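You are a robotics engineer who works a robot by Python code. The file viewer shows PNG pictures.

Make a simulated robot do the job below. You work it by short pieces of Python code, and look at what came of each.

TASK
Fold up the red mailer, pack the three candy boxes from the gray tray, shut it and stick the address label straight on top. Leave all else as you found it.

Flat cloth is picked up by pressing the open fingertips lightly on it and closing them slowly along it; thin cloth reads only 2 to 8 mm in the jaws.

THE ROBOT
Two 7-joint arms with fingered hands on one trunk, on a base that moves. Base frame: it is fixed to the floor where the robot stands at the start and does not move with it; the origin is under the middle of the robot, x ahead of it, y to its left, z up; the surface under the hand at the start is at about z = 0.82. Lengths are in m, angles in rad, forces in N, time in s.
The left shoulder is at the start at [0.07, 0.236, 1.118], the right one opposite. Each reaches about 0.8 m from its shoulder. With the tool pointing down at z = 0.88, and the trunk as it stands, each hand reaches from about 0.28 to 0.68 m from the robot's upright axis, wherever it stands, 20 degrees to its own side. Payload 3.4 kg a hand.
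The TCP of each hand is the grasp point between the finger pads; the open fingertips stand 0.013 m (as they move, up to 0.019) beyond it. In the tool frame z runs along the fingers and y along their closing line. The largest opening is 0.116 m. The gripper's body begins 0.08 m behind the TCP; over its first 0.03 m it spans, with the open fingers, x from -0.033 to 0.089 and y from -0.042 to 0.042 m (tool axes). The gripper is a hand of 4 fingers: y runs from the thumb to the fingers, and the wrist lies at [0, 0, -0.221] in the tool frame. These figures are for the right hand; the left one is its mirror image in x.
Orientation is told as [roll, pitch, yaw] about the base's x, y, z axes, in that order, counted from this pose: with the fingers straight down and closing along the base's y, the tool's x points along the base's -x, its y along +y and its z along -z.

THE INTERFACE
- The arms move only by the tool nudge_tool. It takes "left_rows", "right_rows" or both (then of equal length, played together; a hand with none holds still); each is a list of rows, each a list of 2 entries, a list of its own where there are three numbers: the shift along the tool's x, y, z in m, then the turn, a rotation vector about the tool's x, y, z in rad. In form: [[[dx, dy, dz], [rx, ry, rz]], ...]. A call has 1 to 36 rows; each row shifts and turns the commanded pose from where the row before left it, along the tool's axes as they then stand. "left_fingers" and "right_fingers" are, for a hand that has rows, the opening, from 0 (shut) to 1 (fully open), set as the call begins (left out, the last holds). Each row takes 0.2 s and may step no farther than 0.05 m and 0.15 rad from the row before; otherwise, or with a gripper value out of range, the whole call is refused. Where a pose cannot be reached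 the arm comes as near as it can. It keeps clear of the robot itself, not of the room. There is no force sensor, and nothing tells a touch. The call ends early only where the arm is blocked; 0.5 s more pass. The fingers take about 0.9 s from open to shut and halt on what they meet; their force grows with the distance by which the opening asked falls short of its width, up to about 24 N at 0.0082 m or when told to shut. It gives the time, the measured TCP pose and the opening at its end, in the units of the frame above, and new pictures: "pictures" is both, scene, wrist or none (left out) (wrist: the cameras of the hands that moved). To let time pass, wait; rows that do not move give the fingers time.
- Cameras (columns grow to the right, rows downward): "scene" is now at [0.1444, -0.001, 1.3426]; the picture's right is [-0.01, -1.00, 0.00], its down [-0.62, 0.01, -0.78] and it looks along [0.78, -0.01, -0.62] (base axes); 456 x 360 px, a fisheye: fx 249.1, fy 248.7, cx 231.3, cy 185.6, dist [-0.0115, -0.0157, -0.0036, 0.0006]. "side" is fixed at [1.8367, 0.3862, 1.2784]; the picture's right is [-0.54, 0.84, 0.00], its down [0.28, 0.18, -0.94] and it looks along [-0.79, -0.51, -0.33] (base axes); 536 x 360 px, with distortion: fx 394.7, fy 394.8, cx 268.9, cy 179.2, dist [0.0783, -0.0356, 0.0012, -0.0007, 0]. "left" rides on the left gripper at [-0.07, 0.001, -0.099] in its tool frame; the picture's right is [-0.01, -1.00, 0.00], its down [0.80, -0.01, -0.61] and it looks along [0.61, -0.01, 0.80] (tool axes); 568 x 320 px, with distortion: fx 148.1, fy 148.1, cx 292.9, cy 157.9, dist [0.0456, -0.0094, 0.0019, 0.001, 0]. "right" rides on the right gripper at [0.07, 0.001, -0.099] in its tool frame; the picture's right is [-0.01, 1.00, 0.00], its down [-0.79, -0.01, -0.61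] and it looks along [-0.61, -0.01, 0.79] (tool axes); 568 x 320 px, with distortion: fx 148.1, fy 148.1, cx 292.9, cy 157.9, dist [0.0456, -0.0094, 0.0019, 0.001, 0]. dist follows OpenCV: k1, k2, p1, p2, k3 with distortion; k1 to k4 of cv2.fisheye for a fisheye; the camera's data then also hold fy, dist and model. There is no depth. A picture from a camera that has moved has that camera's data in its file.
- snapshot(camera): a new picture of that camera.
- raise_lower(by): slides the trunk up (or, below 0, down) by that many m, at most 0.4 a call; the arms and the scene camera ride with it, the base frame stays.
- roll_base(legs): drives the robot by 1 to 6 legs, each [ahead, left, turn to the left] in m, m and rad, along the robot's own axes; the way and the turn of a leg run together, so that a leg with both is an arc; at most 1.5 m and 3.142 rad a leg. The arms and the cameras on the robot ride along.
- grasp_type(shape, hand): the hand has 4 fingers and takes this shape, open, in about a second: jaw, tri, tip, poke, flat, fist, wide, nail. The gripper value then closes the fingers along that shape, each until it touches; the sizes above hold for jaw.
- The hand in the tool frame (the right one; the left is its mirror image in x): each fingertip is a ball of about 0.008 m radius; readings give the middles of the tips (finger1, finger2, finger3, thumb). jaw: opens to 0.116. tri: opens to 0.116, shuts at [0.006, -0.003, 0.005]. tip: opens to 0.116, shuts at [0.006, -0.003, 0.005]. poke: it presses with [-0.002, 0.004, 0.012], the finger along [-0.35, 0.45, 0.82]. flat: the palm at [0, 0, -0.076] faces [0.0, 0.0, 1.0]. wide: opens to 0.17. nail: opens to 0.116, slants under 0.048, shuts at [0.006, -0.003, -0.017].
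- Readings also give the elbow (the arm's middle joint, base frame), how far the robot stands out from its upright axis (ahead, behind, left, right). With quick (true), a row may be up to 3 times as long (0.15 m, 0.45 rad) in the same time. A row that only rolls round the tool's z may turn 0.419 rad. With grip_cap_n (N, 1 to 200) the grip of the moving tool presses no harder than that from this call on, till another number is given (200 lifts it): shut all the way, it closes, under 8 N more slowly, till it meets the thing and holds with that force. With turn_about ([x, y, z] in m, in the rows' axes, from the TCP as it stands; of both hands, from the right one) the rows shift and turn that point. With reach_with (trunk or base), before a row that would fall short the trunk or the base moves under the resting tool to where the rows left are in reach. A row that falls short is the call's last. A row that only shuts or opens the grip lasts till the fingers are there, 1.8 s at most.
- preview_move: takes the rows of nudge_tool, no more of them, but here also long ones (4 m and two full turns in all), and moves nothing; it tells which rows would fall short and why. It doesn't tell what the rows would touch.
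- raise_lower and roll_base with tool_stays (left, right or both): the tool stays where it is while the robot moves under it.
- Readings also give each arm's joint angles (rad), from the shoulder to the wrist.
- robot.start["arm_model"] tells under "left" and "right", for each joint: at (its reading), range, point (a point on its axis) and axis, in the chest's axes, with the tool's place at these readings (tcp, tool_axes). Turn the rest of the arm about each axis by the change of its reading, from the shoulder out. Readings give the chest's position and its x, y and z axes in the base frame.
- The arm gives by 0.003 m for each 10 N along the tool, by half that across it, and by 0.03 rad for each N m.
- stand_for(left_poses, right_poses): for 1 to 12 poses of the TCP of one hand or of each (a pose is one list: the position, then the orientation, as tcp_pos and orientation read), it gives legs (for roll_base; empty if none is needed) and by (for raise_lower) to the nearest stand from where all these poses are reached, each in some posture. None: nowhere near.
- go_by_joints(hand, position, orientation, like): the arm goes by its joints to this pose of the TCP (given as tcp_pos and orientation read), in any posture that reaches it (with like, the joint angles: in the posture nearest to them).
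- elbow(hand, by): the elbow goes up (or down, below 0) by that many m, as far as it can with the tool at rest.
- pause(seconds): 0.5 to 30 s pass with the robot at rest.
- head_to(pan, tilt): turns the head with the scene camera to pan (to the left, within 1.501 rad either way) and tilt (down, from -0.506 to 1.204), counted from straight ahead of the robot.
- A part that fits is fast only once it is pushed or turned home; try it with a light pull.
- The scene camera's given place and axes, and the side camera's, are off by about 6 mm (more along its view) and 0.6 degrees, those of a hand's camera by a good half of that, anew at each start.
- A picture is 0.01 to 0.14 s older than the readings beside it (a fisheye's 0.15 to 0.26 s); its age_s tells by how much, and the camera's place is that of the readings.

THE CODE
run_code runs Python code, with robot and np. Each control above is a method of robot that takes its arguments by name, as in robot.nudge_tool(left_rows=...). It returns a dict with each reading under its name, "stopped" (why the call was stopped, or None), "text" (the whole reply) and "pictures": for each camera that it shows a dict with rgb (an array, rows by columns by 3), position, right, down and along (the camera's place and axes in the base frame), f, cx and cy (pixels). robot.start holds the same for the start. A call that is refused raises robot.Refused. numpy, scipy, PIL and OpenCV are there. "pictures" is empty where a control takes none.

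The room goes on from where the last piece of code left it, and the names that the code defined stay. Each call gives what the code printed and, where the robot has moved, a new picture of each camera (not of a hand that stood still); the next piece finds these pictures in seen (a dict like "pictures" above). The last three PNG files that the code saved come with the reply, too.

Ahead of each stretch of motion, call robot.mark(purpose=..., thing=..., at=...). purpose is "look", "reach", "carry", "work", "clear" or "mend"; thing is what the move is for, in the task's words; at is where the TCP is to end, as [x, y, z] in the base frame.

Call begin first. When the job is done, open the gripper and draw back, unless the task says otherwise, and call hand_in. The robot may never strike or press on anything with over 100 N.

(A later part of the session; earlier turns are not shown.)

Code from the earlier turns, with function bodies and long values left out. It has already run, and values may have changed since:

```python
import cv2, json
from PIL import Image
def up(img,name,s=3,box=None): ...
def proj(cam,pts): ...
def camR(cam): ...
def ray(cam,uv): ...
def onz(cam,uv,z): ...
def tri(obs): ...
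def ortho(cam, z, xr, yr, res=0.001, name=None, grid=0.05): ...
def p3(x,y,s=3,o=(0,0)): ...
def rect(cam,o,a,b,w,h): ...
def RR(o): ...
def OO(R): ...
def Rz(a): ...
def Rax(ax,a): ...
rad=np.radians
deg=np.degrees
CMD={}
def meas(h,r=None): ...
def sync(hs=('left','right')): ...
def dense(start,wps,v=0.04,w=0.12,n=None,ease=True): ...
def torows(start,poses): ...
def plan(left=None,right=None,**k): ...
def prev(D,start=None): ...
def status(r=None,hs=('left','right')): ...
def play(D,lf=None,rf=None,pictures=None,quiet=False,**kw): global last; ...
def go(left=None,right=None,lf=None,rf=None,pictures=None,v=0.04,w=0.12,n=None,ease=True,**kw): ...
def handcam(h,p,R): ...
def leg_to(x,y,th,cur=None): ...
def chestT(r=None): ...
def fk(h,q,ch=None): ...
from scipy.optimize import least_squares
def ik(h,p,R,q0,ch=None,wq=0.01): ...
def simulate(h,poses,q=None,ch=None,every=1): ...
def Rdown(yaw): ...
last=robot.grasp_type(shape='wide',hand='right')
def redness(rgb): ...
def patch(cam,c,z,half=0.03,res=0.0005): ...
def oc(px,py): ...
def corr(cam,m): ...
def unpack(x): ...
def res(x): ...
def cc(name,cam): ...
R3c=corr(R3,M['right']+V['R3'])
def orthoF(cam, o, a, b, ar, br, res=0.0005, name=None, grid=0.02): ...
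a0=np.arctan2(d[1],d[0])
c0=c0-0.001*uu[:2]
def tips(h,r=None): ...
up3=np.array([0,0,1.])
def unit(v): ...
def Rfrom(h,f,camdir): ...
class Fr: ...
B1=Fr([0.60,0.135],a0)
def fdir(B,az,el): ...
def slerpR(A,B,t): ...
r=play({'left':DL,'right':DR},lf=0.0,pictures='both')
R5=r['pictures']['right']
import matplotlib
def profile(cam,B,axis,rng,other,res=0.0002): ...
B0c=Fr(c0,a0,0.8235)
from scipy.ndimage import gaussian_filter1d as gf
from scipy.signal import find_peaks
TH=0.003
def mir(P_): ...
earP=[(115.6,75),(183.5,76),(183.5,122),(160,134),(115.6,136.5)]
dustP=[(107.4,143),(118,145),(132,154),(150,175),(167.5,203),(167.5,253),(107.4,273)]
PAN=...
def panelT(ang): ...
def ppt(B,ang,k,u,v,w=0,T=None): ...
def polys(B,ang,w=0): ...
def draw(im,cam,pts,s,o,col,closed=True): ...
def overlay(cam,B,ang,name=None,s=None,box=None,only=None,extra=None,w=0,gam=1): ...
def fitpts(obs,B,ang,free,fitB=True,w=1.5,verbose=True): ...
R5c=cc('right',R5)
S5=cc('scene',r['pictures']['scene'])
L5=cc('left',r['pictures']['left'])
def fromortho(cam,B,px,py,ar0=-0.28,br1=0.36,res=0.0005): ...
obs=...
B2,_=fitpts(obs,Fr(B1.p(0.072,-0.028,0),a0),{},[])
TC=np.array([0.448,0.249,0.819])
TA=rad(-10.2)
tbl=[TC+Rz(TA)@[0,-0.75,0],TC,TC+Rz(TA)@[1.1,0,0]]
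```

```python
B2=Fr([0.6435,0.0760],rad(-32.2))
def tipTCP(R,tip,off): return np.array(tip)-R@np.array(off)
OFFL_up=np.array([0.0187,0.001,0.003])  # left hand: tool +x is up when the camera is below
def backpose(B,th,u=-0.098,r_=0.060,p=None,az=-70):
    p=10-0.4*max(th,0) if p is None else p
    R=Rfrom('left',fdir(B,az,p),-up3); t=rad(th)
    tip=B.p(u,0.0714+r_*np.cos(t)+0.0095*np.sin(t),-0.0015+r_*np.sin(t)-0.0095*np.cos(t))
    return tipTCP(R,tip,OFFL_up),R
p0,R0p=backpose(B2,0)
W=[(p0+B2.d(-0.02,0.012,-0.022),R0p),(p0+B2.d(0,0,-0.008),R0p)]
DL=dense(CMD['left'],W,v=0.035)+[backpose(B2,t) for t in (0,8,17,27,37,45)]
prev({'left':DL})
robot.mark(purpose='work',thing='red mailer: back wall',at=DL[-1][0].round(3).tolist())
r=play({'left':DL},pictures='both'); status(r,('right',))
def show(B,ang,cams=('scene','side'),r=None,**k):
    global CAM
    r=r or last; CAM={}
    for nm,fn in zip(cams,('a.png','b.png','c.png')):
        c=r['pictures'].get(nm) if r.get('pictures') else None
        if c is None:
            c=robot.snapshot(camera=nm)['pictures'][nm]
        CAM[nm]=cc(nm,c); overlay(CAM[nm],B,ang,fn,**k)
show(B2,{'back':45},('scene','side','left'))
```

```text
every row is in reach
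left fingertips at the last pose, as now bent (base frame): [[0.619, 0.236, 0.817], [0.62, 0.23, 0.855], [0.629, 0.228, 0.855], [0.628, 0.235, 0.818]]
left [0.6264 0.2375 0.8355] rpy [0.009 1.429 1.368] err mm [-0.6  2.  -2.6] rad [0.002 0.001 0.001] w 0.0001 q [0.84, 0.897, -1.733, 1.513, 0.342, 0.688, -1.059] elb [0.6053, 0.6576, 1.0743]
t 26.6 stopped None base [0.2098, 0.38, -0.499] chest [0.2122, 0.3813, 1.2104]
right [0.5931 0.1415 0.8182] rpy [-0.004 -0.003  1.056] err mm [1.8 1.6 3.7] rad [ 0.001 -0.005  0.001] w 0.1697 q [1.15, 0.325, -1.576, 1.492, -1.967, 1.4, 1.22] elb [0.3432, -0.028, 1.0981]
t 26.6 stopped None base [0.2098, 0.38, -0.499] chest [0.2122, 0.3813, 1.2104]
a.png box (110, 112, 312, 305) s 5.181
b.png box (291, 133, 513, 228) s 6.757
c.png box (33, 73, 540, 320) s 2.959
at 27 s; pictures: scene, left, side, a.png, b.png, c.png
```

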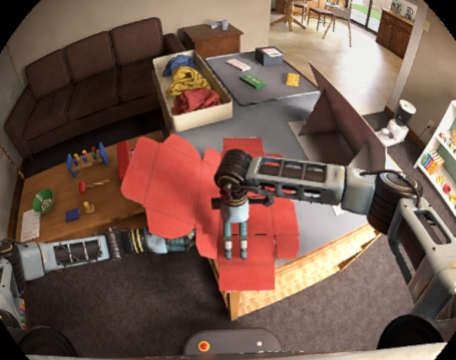

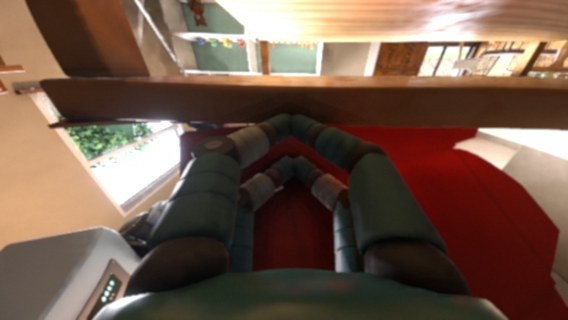

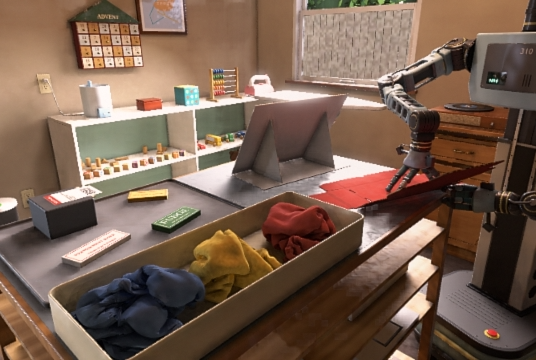

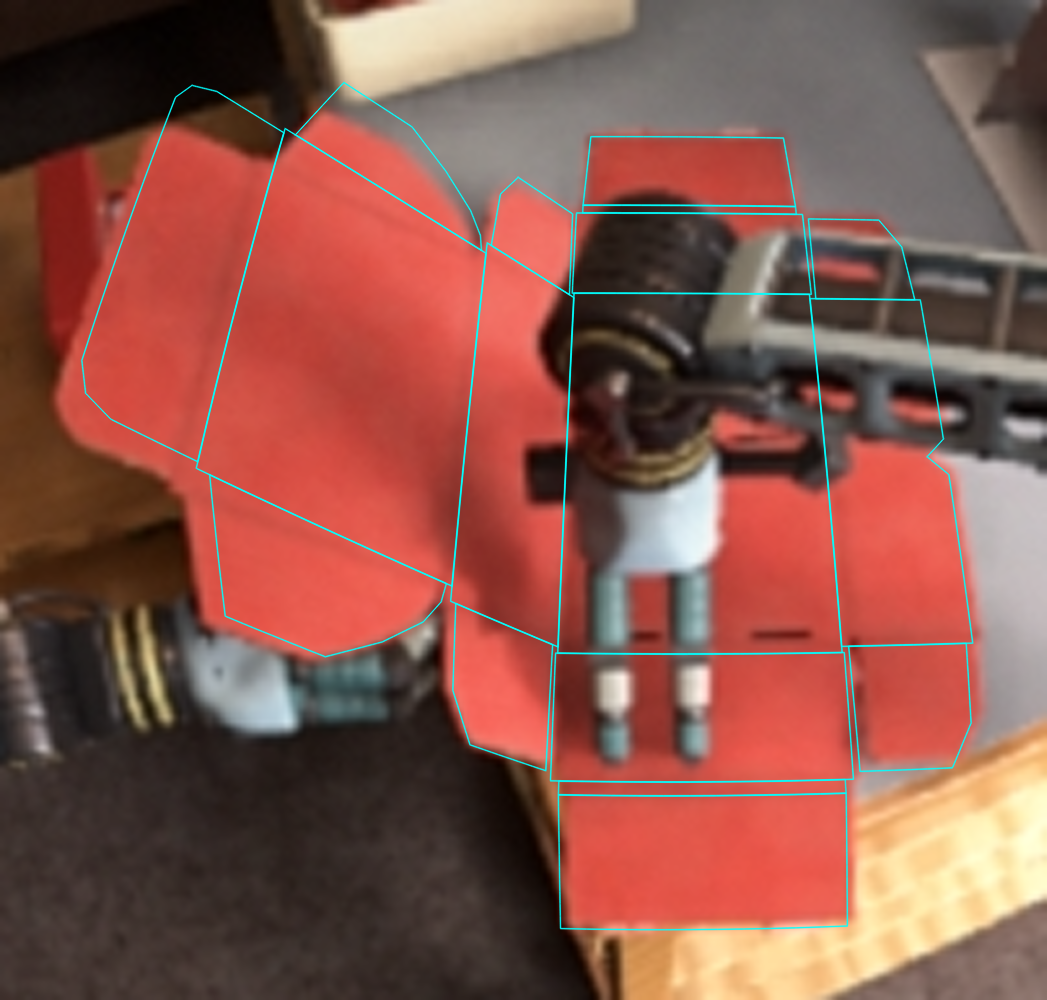

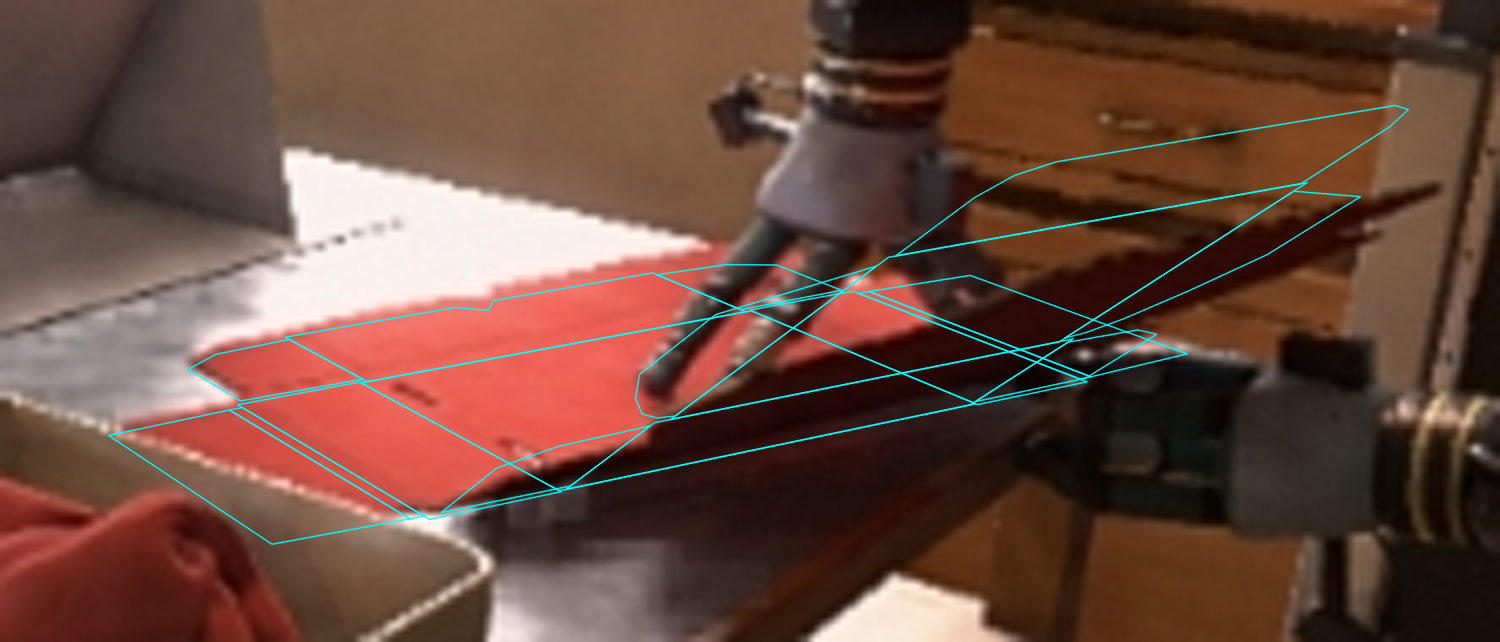

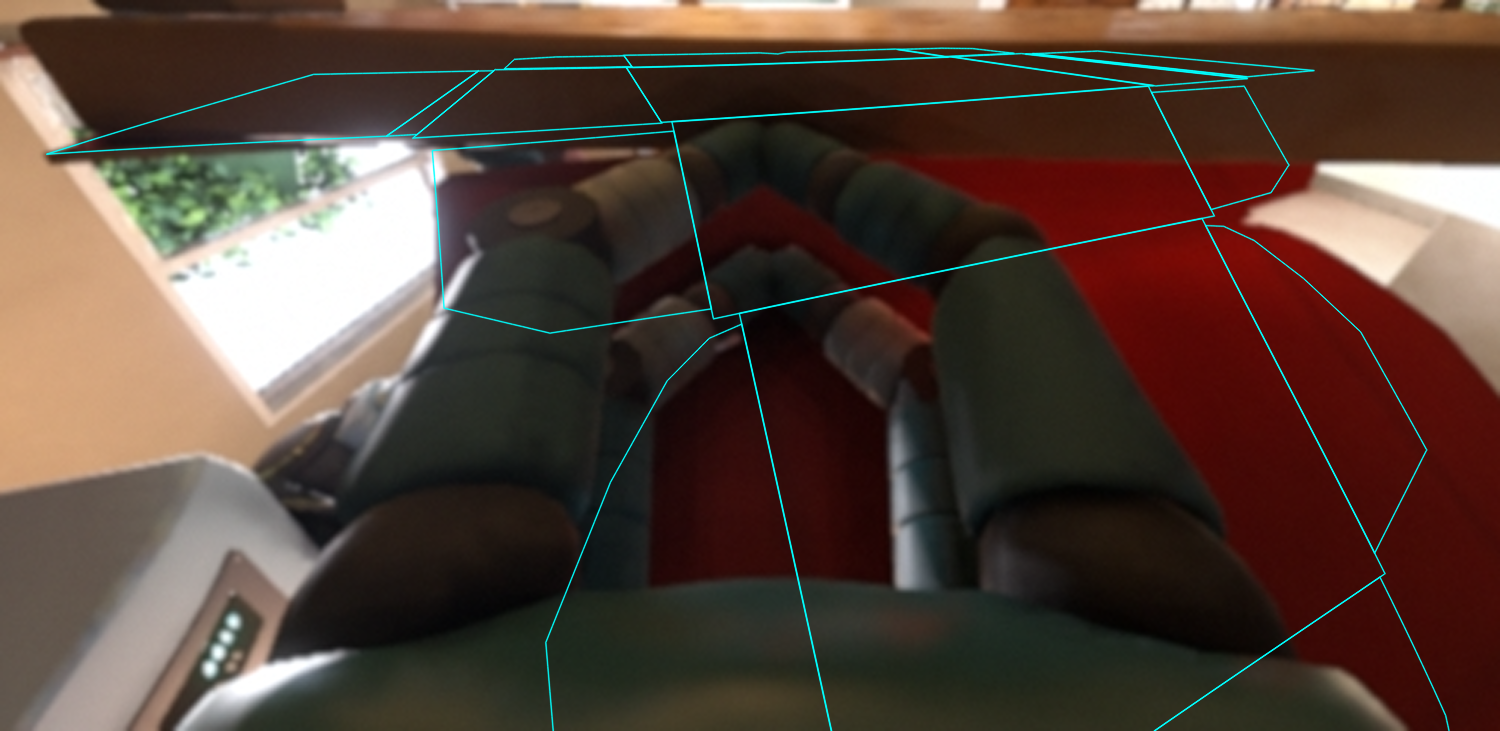

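```python
print(r['left_fingertips'],r['right_fingertips']); print(B2.inv(tips('left')).round(4)); print(B2.inv(tips('right')).round(4))
sn=robot.snapshot(camera='right'); print(sn.keys()); R6=cc('right',sn['pictures']['right'])
_=overlay(R6,B2,{'back':38},'a.png',box=(0,0,568,320),w=1.5)
up(CAM['scene']['rgb'],'b.png',8,(150,160,310,300))
```

```text
[[-0.0191, 0.0075, 0.0039], [0.019, 0.0043, 0.0025], [0.0178, -0.0049, 0.0045], [-0.0198, -0.0021, 0.0028]] [[0.0188, 0.0954, -0.0135], [-0.0196, 0.0944, -0.0142], [-0.019, -0.0934, -0.0133], [0.0195, -0.0946, -0.0145]]
[[-0.1072  0.1239 -0.0059]
 [-0.1028  0.1212  0.032 ]
 [-0.0935  0.1227  0.0305]
 [-0.0986  0.1283 -0.0065]]
[[-0.172   0.0052  0.0093]
 [-0.1728  0.0436  0.0101]
 [ 0.0148  0.0519  0.0099]
 [ 0.0178  0.0135  0.011 ]]
dict_keys(['stopped', 'text', 'taken', 'pictures'])
a.png box (0, 0, 568, 320) s 2.641
at 27 s; pictures: a.png, b.png
```

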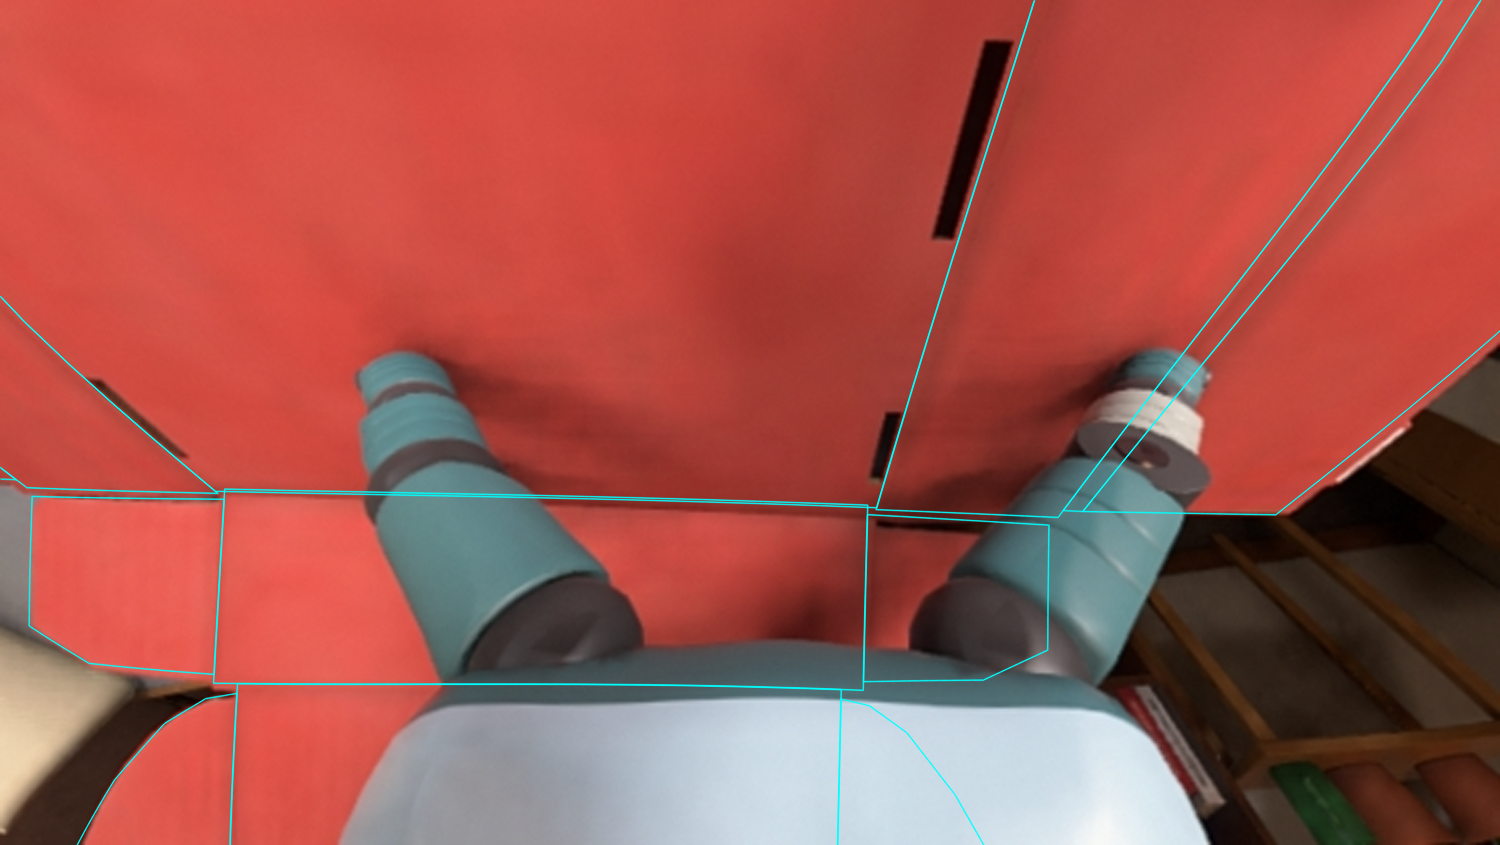

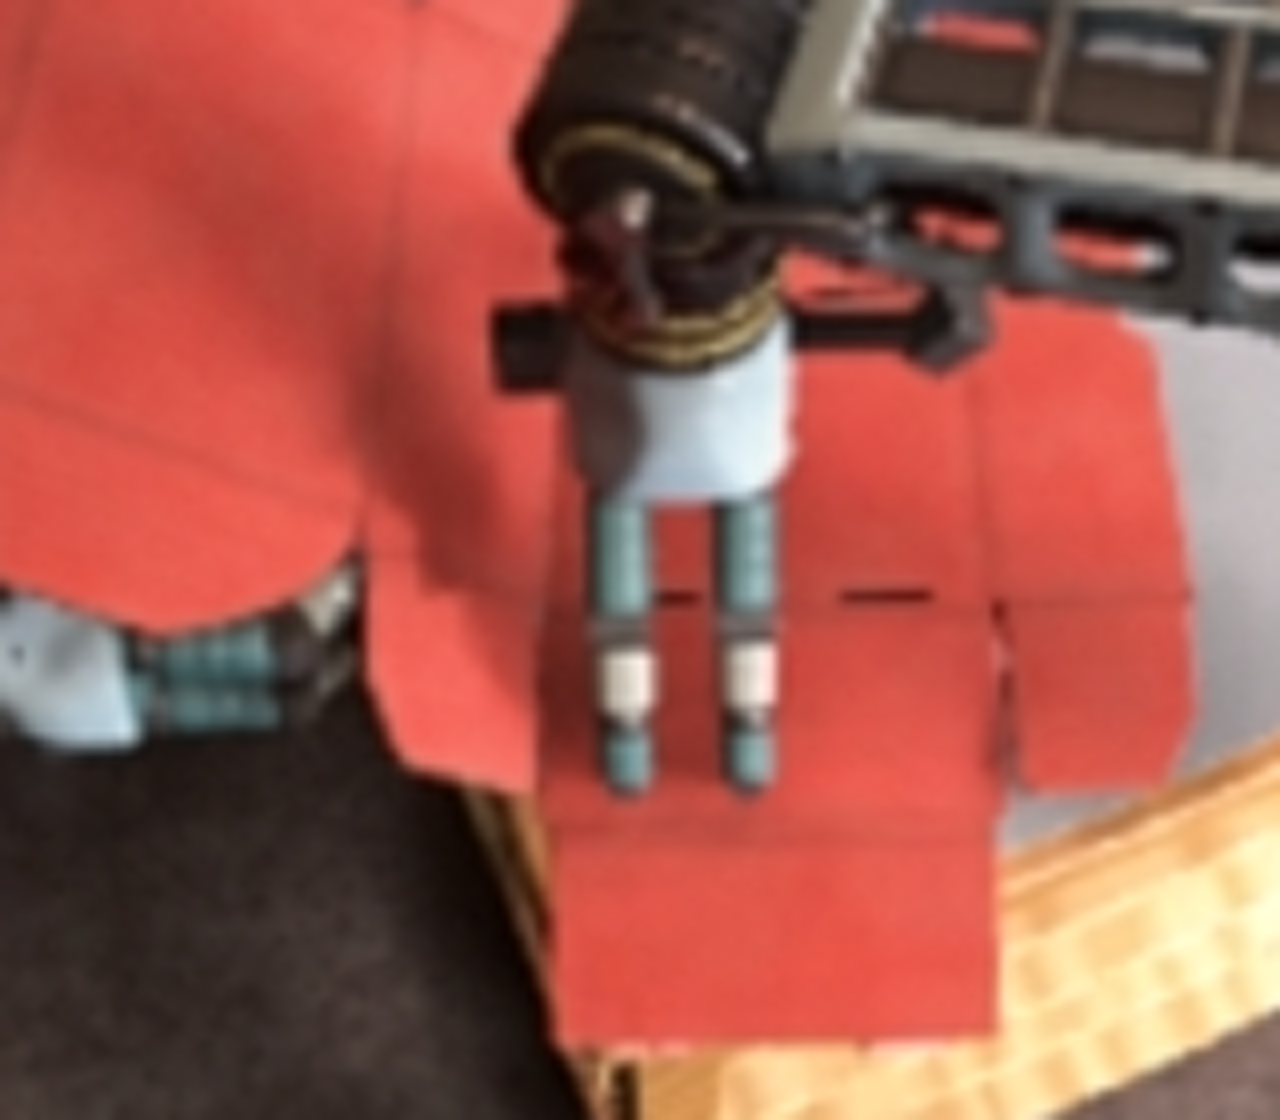

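```python
def rotabout(pose,pt,ax,a):
    Q=Rax(ax,a); return pt+Q@(pose[0]-pt),Q@pose[1]
pR,RRr=CMD['right']; piv=pR+RRr@[0.019,0,-0.013]; axR=-RRr[:,1]
ths=[53,61,69,77,85,92,99,105,110,113]
tl=[0,3,8,14,20,24,26,26,26,26]
DL=[backpose(B2,t,r_=0.059) for t in ths]
DR=[]
for a in tl:
    p_,R_=rotabout((pR,RRr),piv,axR,rad(a)); DR.append((p_-[0,0,0.001],R_))
print(B2.inv(DR[-1][0]-DR[-1][1][:,2]*0.221))
D={'left':DL,'right':DR}; prev(D); q=simulate('right',DR[::3])
```

```text
[-0.07393842 -0.06672133  0.19977821]
every row is in reach
left fingertips at the last pose, as now bent (base frame): [[0.589, 0.198, 0.846], [0.586, 0.177, 0.877], [0.596, 0.174, 0.877], [0.598, 0.197, 0.846]]
right fingertips at the last pose, as now bent (base frame): [[0.5, 0.171, 0.827], [0.518, 0.2, 0.843], [0.681, 0.108, 0.844], [0.665, 0.078, 0.827]]
0 [0.591 0.14  0.814] q [ 1.15  0.32 -1.57  1.48 -1.96  1.4   1.2 ] elb [ 0.345 -0.028  1.097] wr [0.591 0.14  1.035] e 0.0000 0.000
1 [0.593 0.142 0.818] q [ 1.08  0.49 -1.49  1.59 -1.9   1.21  1.11] elb [ 0.308 -0.056  1.088] wr [0.566 0.096 1.033] e 0.0000 0.000
2 [0.593 0.143 0.823] q [ 0.99  0.6  -1.41  1.64 -1.8   1.04  0.96] elb [ 0.276 -0.072  1.079] wr [0.545 0.059 1.022] e 0.0000 0.000
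3 [0.593 0.143 0.823] q [ 0.99  0.6  -1.41  1.64 -1.8   1.04  0.96] elb [ 0.276 -0.072  1.079] wr [0.545 0.059 1.022] e 0.0000 0.000
at 27 s; pictures: scene, side
```

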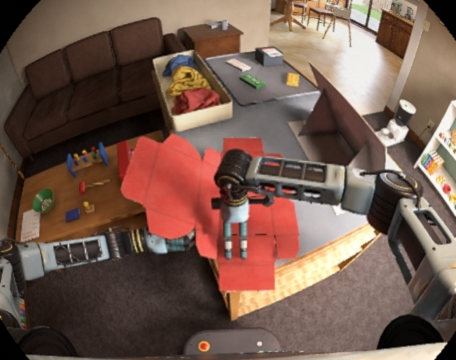

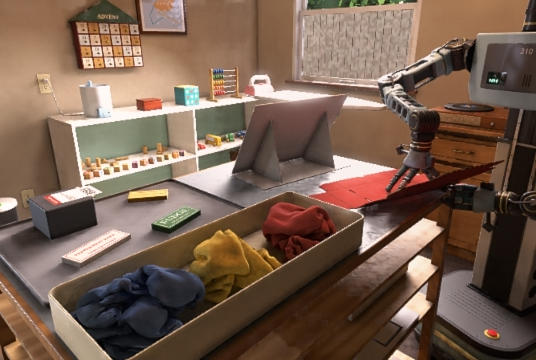

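```python
robot.mark(purpose='work',thing='red mailer: back wall',at=DL[-1][0].round(3).tolist())
r=play(D,pictures='both')
print(B2.inv(tips('left')).round(4)); print(B2.inv(tips('right')).round(4))
show(B2,{'back':105},('scene','side','right'))
```

```text
left [0.5956 0.1894 0.865 ] rpy [-0.007  0.959  1.36 ] err mm [0.8 0.1 0. ] rad [-0.003 -0.003  0.008] w 0.0001 q [1.484, 0.785, -2.201, 1.923, 0.234, 0.007, -0.592] elb [0.6506, 0.6121, 1.1716]
right [0.5947 0.1422 0.8257] rpy [-0.009 -0.451  1.055] err mm [ 1.5 -1.   2.6] rad [-0.006 -0.006 -0.004] w 0.1673 q [1.016, 0.6, -1.445, 1.646, -1.805, 1.021, 0.986] elb [0.2795, -0.0747, 1.081]
t 29.2 stopped None base [0.2098, 0.38, -0.499] chest [0.2119, 0.3803, 1.211]
[[-0.1106  0.0751  0.0251]
 [-0.1005  0.0568  0.0571]
 [-0.0916  0.0591  0.055 ]
 [-0.1017  0.0797  0.0249]]
[[-0.171   0.0032  0.0069]
 [-0.1698  0.0379  0.0231]
 [ 0.0161  0.0452  0.0247]
 [ 0.0161  0.0124  0.0079]]
a.png box (200, 88, 312, 305) s 4.608
b.png box (291, 90, 481, 228) s 7.246
c.png box (0, 0, 496, 320) s 3.024
at 29 s; pictures: scene, right, left, side, a.png, b.png, c.png
```

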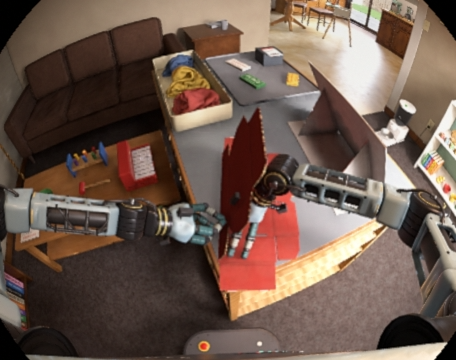

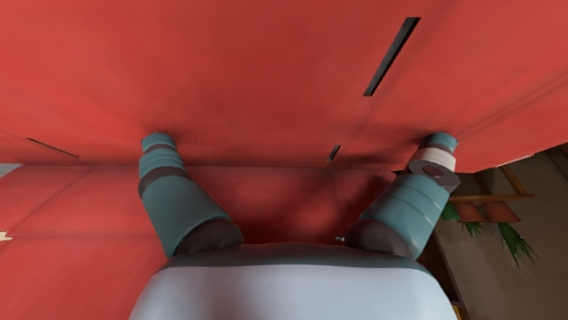

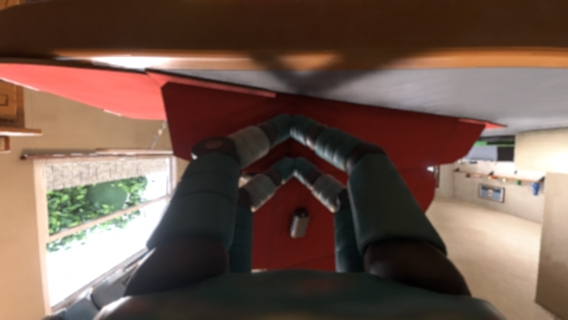

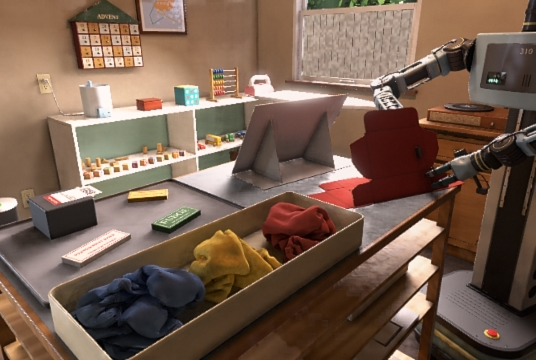

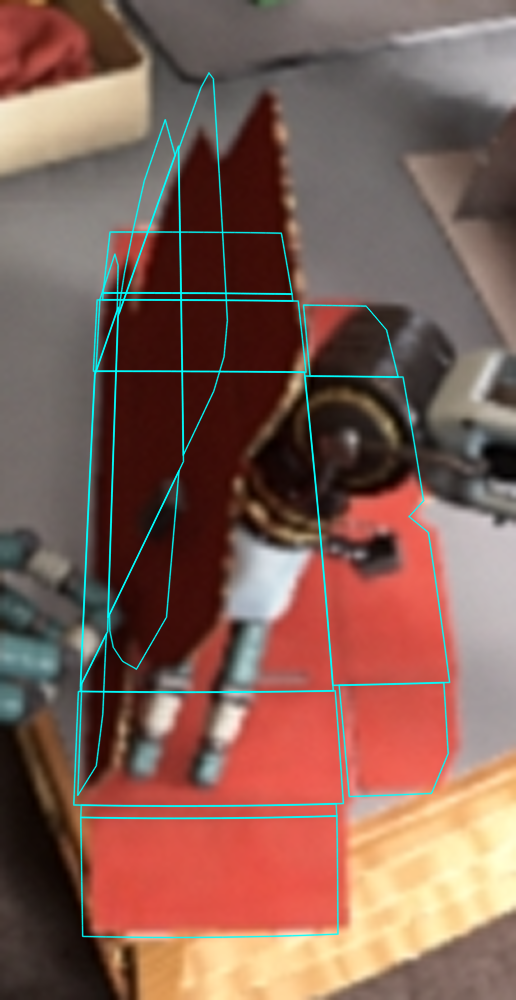

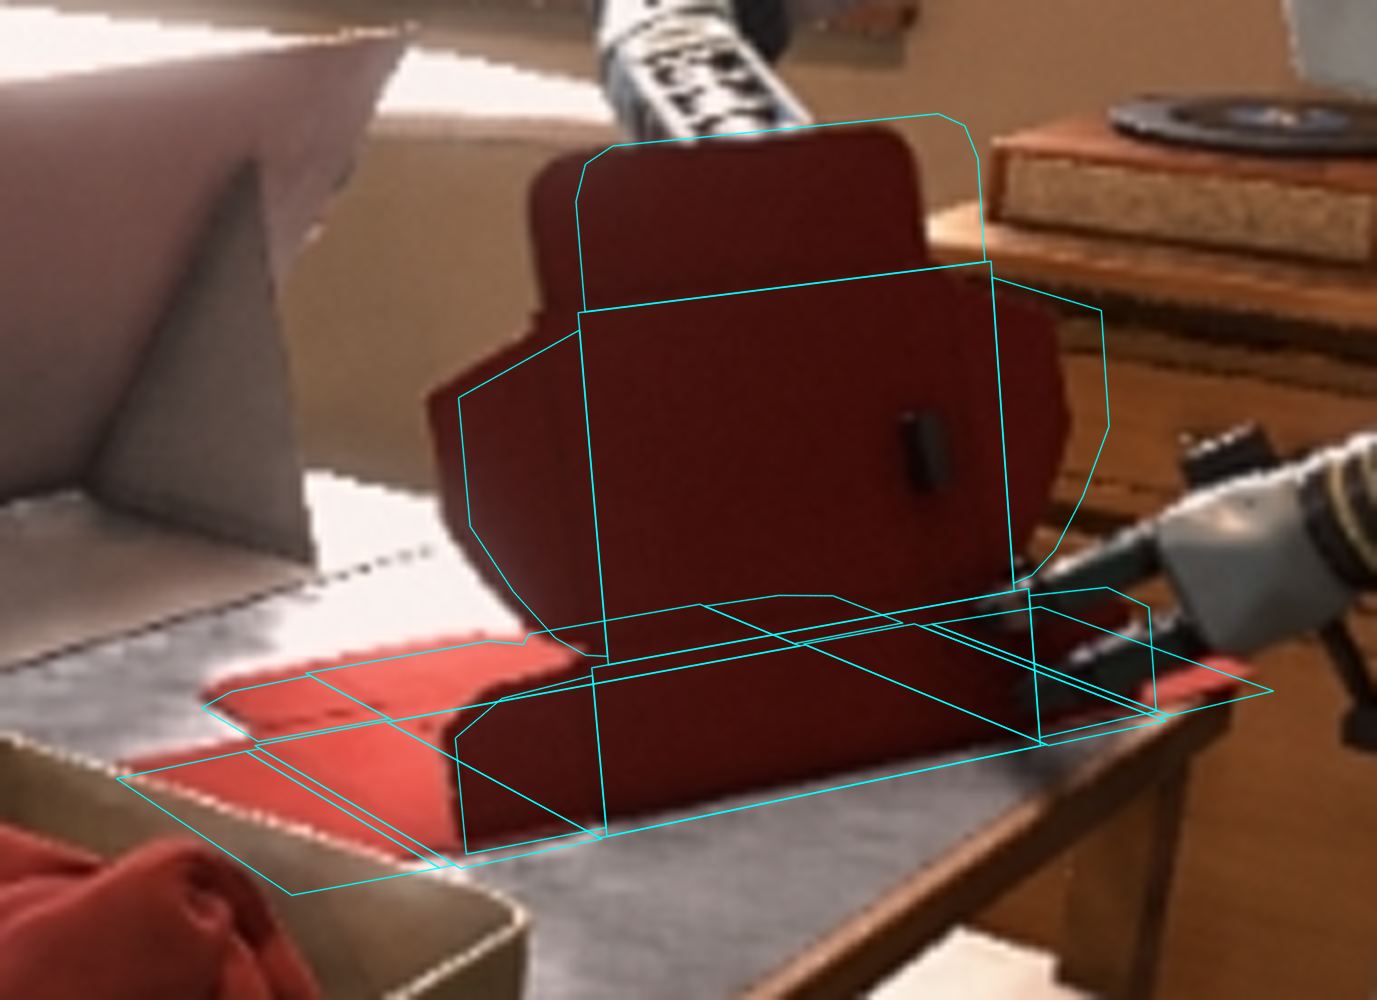

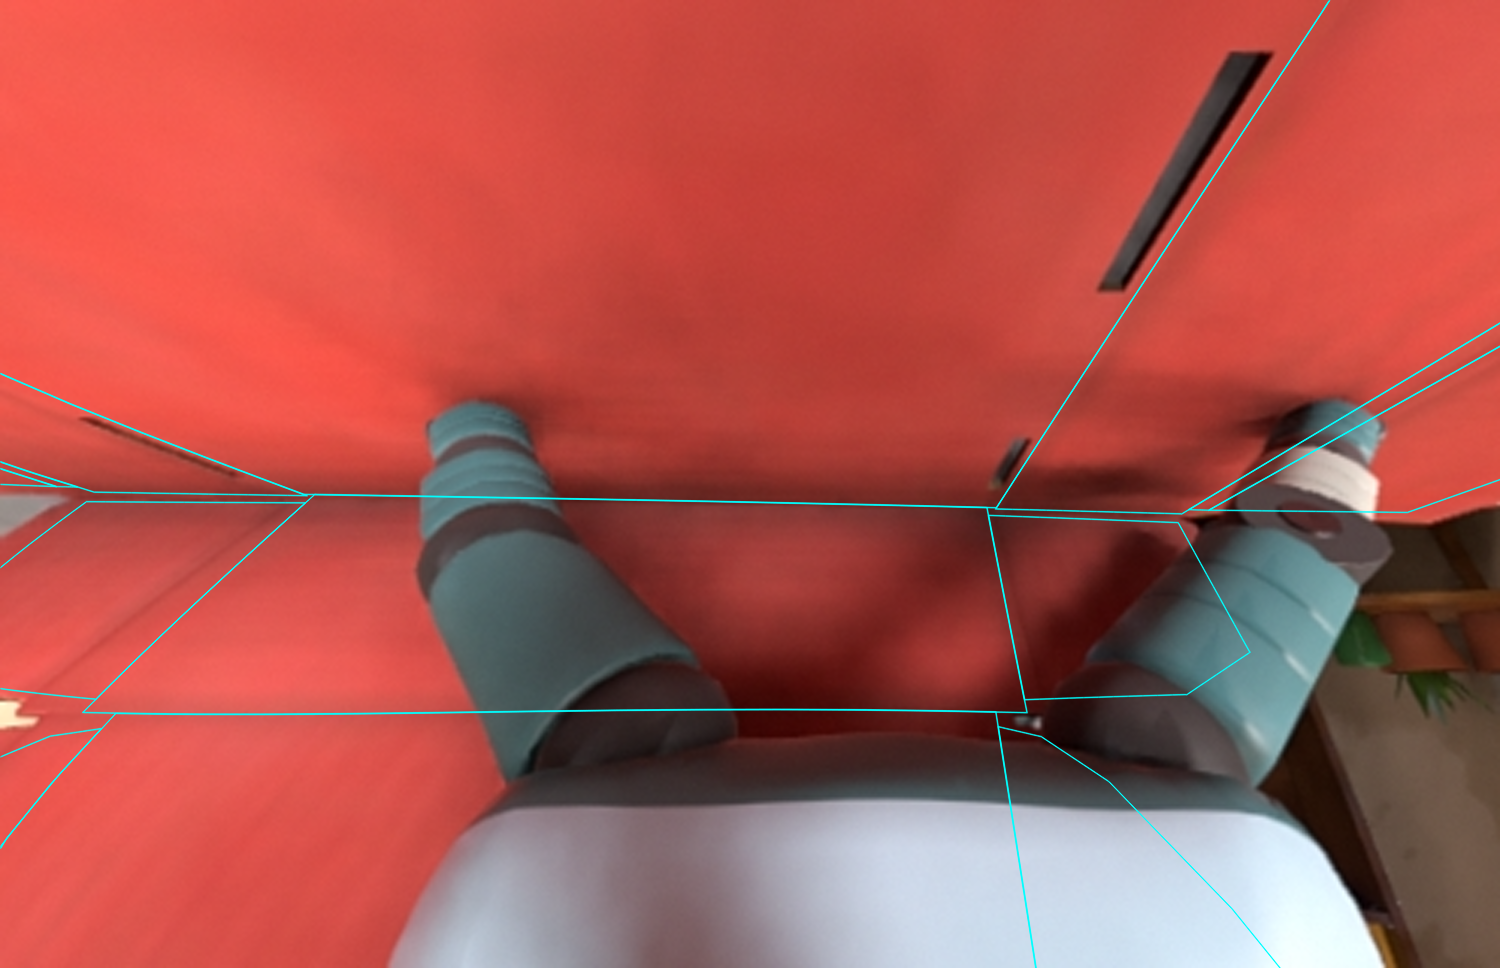

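```python
pL,RLc=CMD['left']
tgt=pL+B2.d(-0.025,0.075,-0.005)
robot.mark(purpose='clear',thing='red mailer: back wall',at=tgt.round(3).tolist())
r=go(left=[(tgt,Rfrom('left',fdir(B2,-70,-25),-up3))],v=0.025,pictures='both')
show(B2,{'back':85},('scene','side','right'))
```

```text
left [0.6116 0.2665 0.8596] rpy [-0.009  1.135  1.349] err mm [-2.   0.5 -0.4] rad [-0.001 -0.004 -0.001] w 0.0001 q [1.201, 1.101, -2.012, 1.899, 0.157, 0.314, -0.798] elb [0.6104, 0.6954, 1.1438]
t 31.7 stopped None base [0.2098, 0.38, -0.499] chest [0.2107, 0.3812, 1.2109]
a.png box (181, 85, 312, 305) s 4.545
b.png box (291, 91, 481, 228) s 7.299
c.png box (0, 0, 484, 320) s 3.099
at 32 s; pictures: scene, left, side, a.png, b.png, c.png
```

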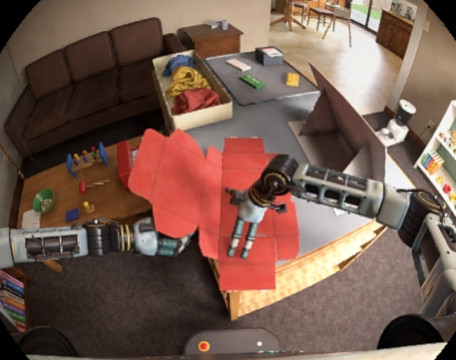

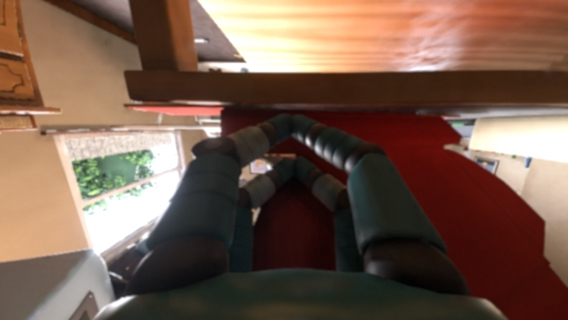

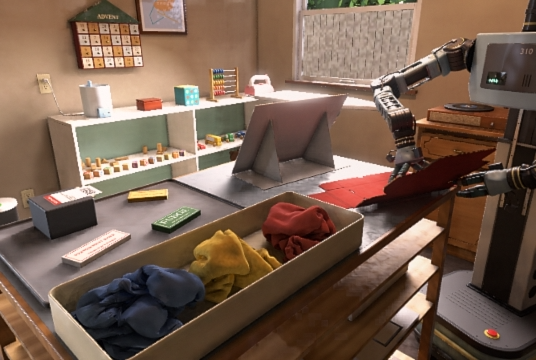

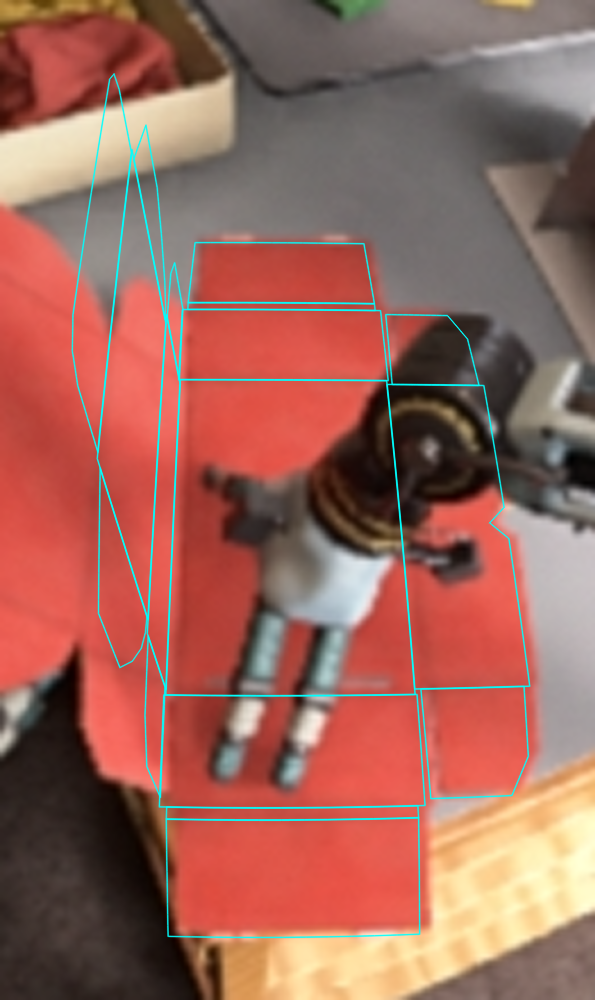

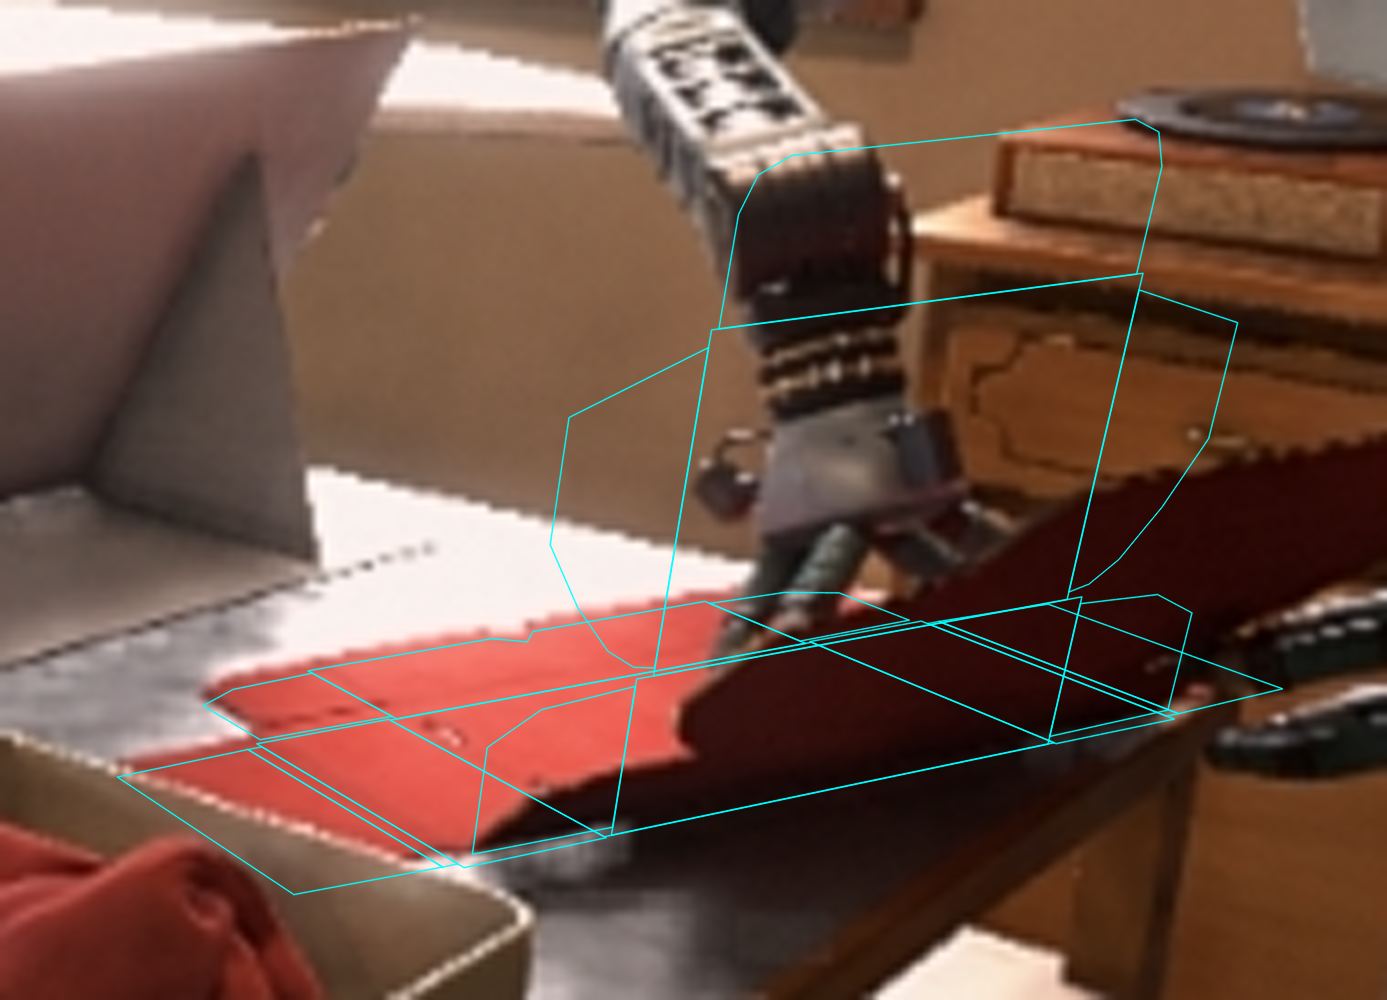

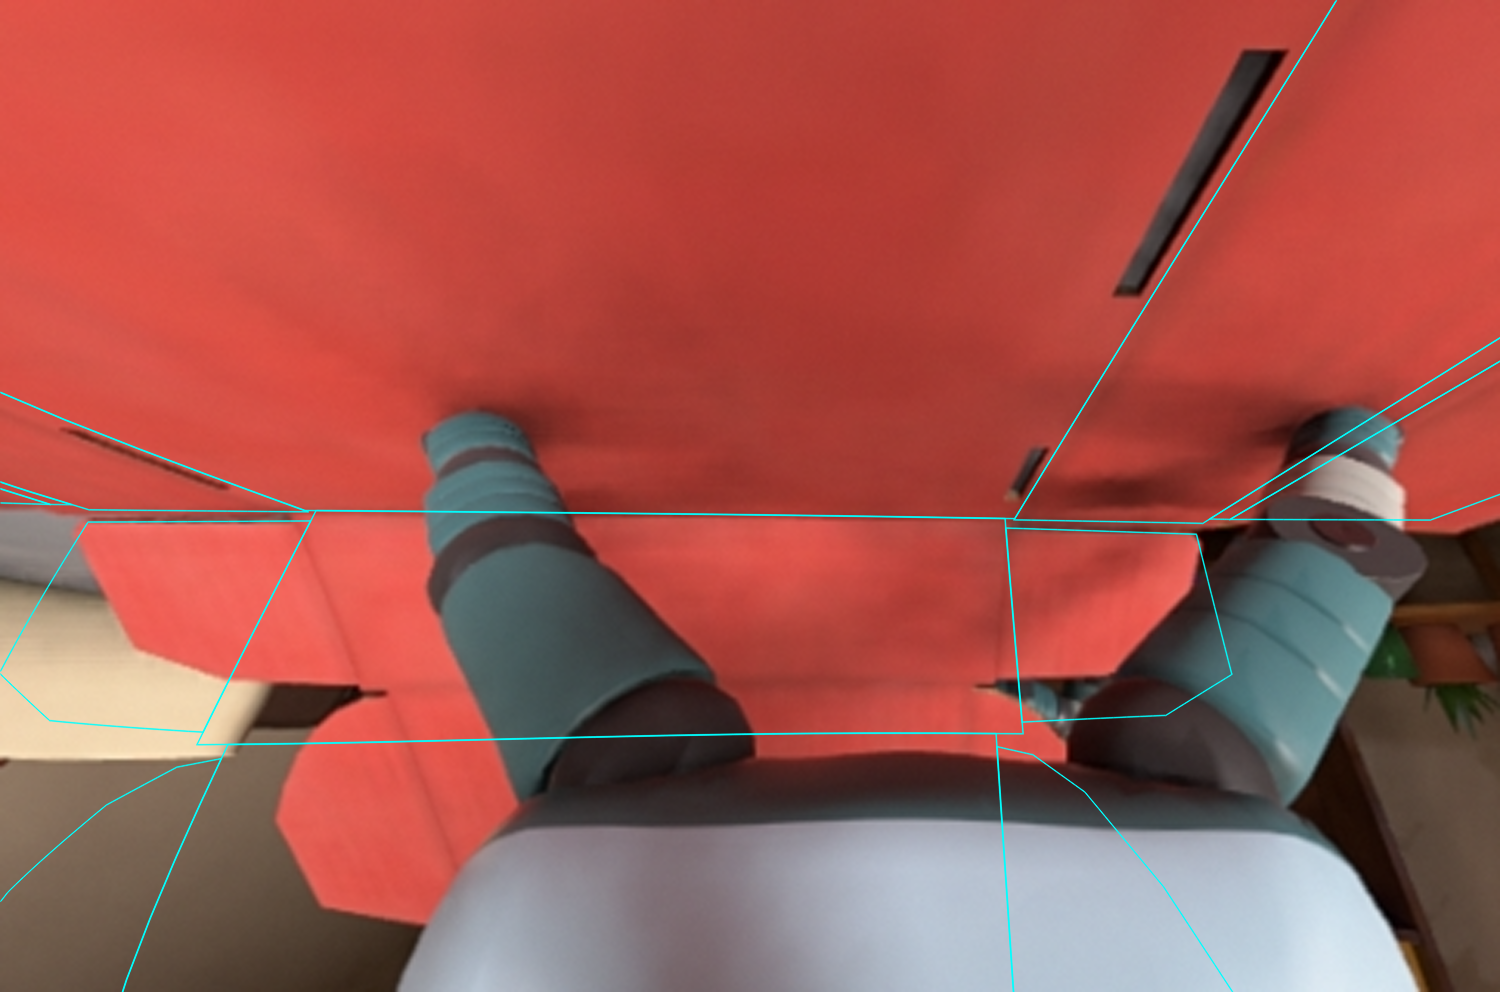

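```python
pL,RLc=CMD['left']
tgt=pL+B2.d(-0.005,0.012,-0.062)
robot.mark(purpose='clear',thing='red mailer: back wall',at=tgt.round(3).tolist())
r=go(left=[(tgt,Rfrom('left',fdir(B2,-70,0),-up3))],v=0.02,pictures='both')
B2=Fr(B2.p(0.001,-0.004,0),B2.a)
print(B2.inv(tips('left')).round(4))
show(B2,{'back':25},('scene','side','right'))
```

```text
left [0.6139 0.2783 0.7972] rpy [-2.758  1.568 -1.395] err mm [-1.8 -0.6 -0.8] rad [-0.003 -0.     0.005] w 0.0001 q [0.686, 0.817, -1.742, 1.258, 0.426, 1.021, -1.21] elb [0.5832, 0.6522, 1.0462]
t 34.0 stopped None base [0.2098, 0.38, -0.499] chest [0.2118, 0.3813, 1.2101]
[[-0.1395  0.1531 -0.0439]
 [-0.137   0.1556 -0.0058]
 [-0.1277  0.1569 -0.007 ]
 [-0.1304  0.1573 -0.0448]]
a.png box (102, 122, 313, 305) s 5.464
b.png box (290, 156, 526, 227) s 6.356
c.png box (0, 0, 507, 275) s 2.959
at 34 s; pictures: scene, left, side, a.png, b.png, c.png
```

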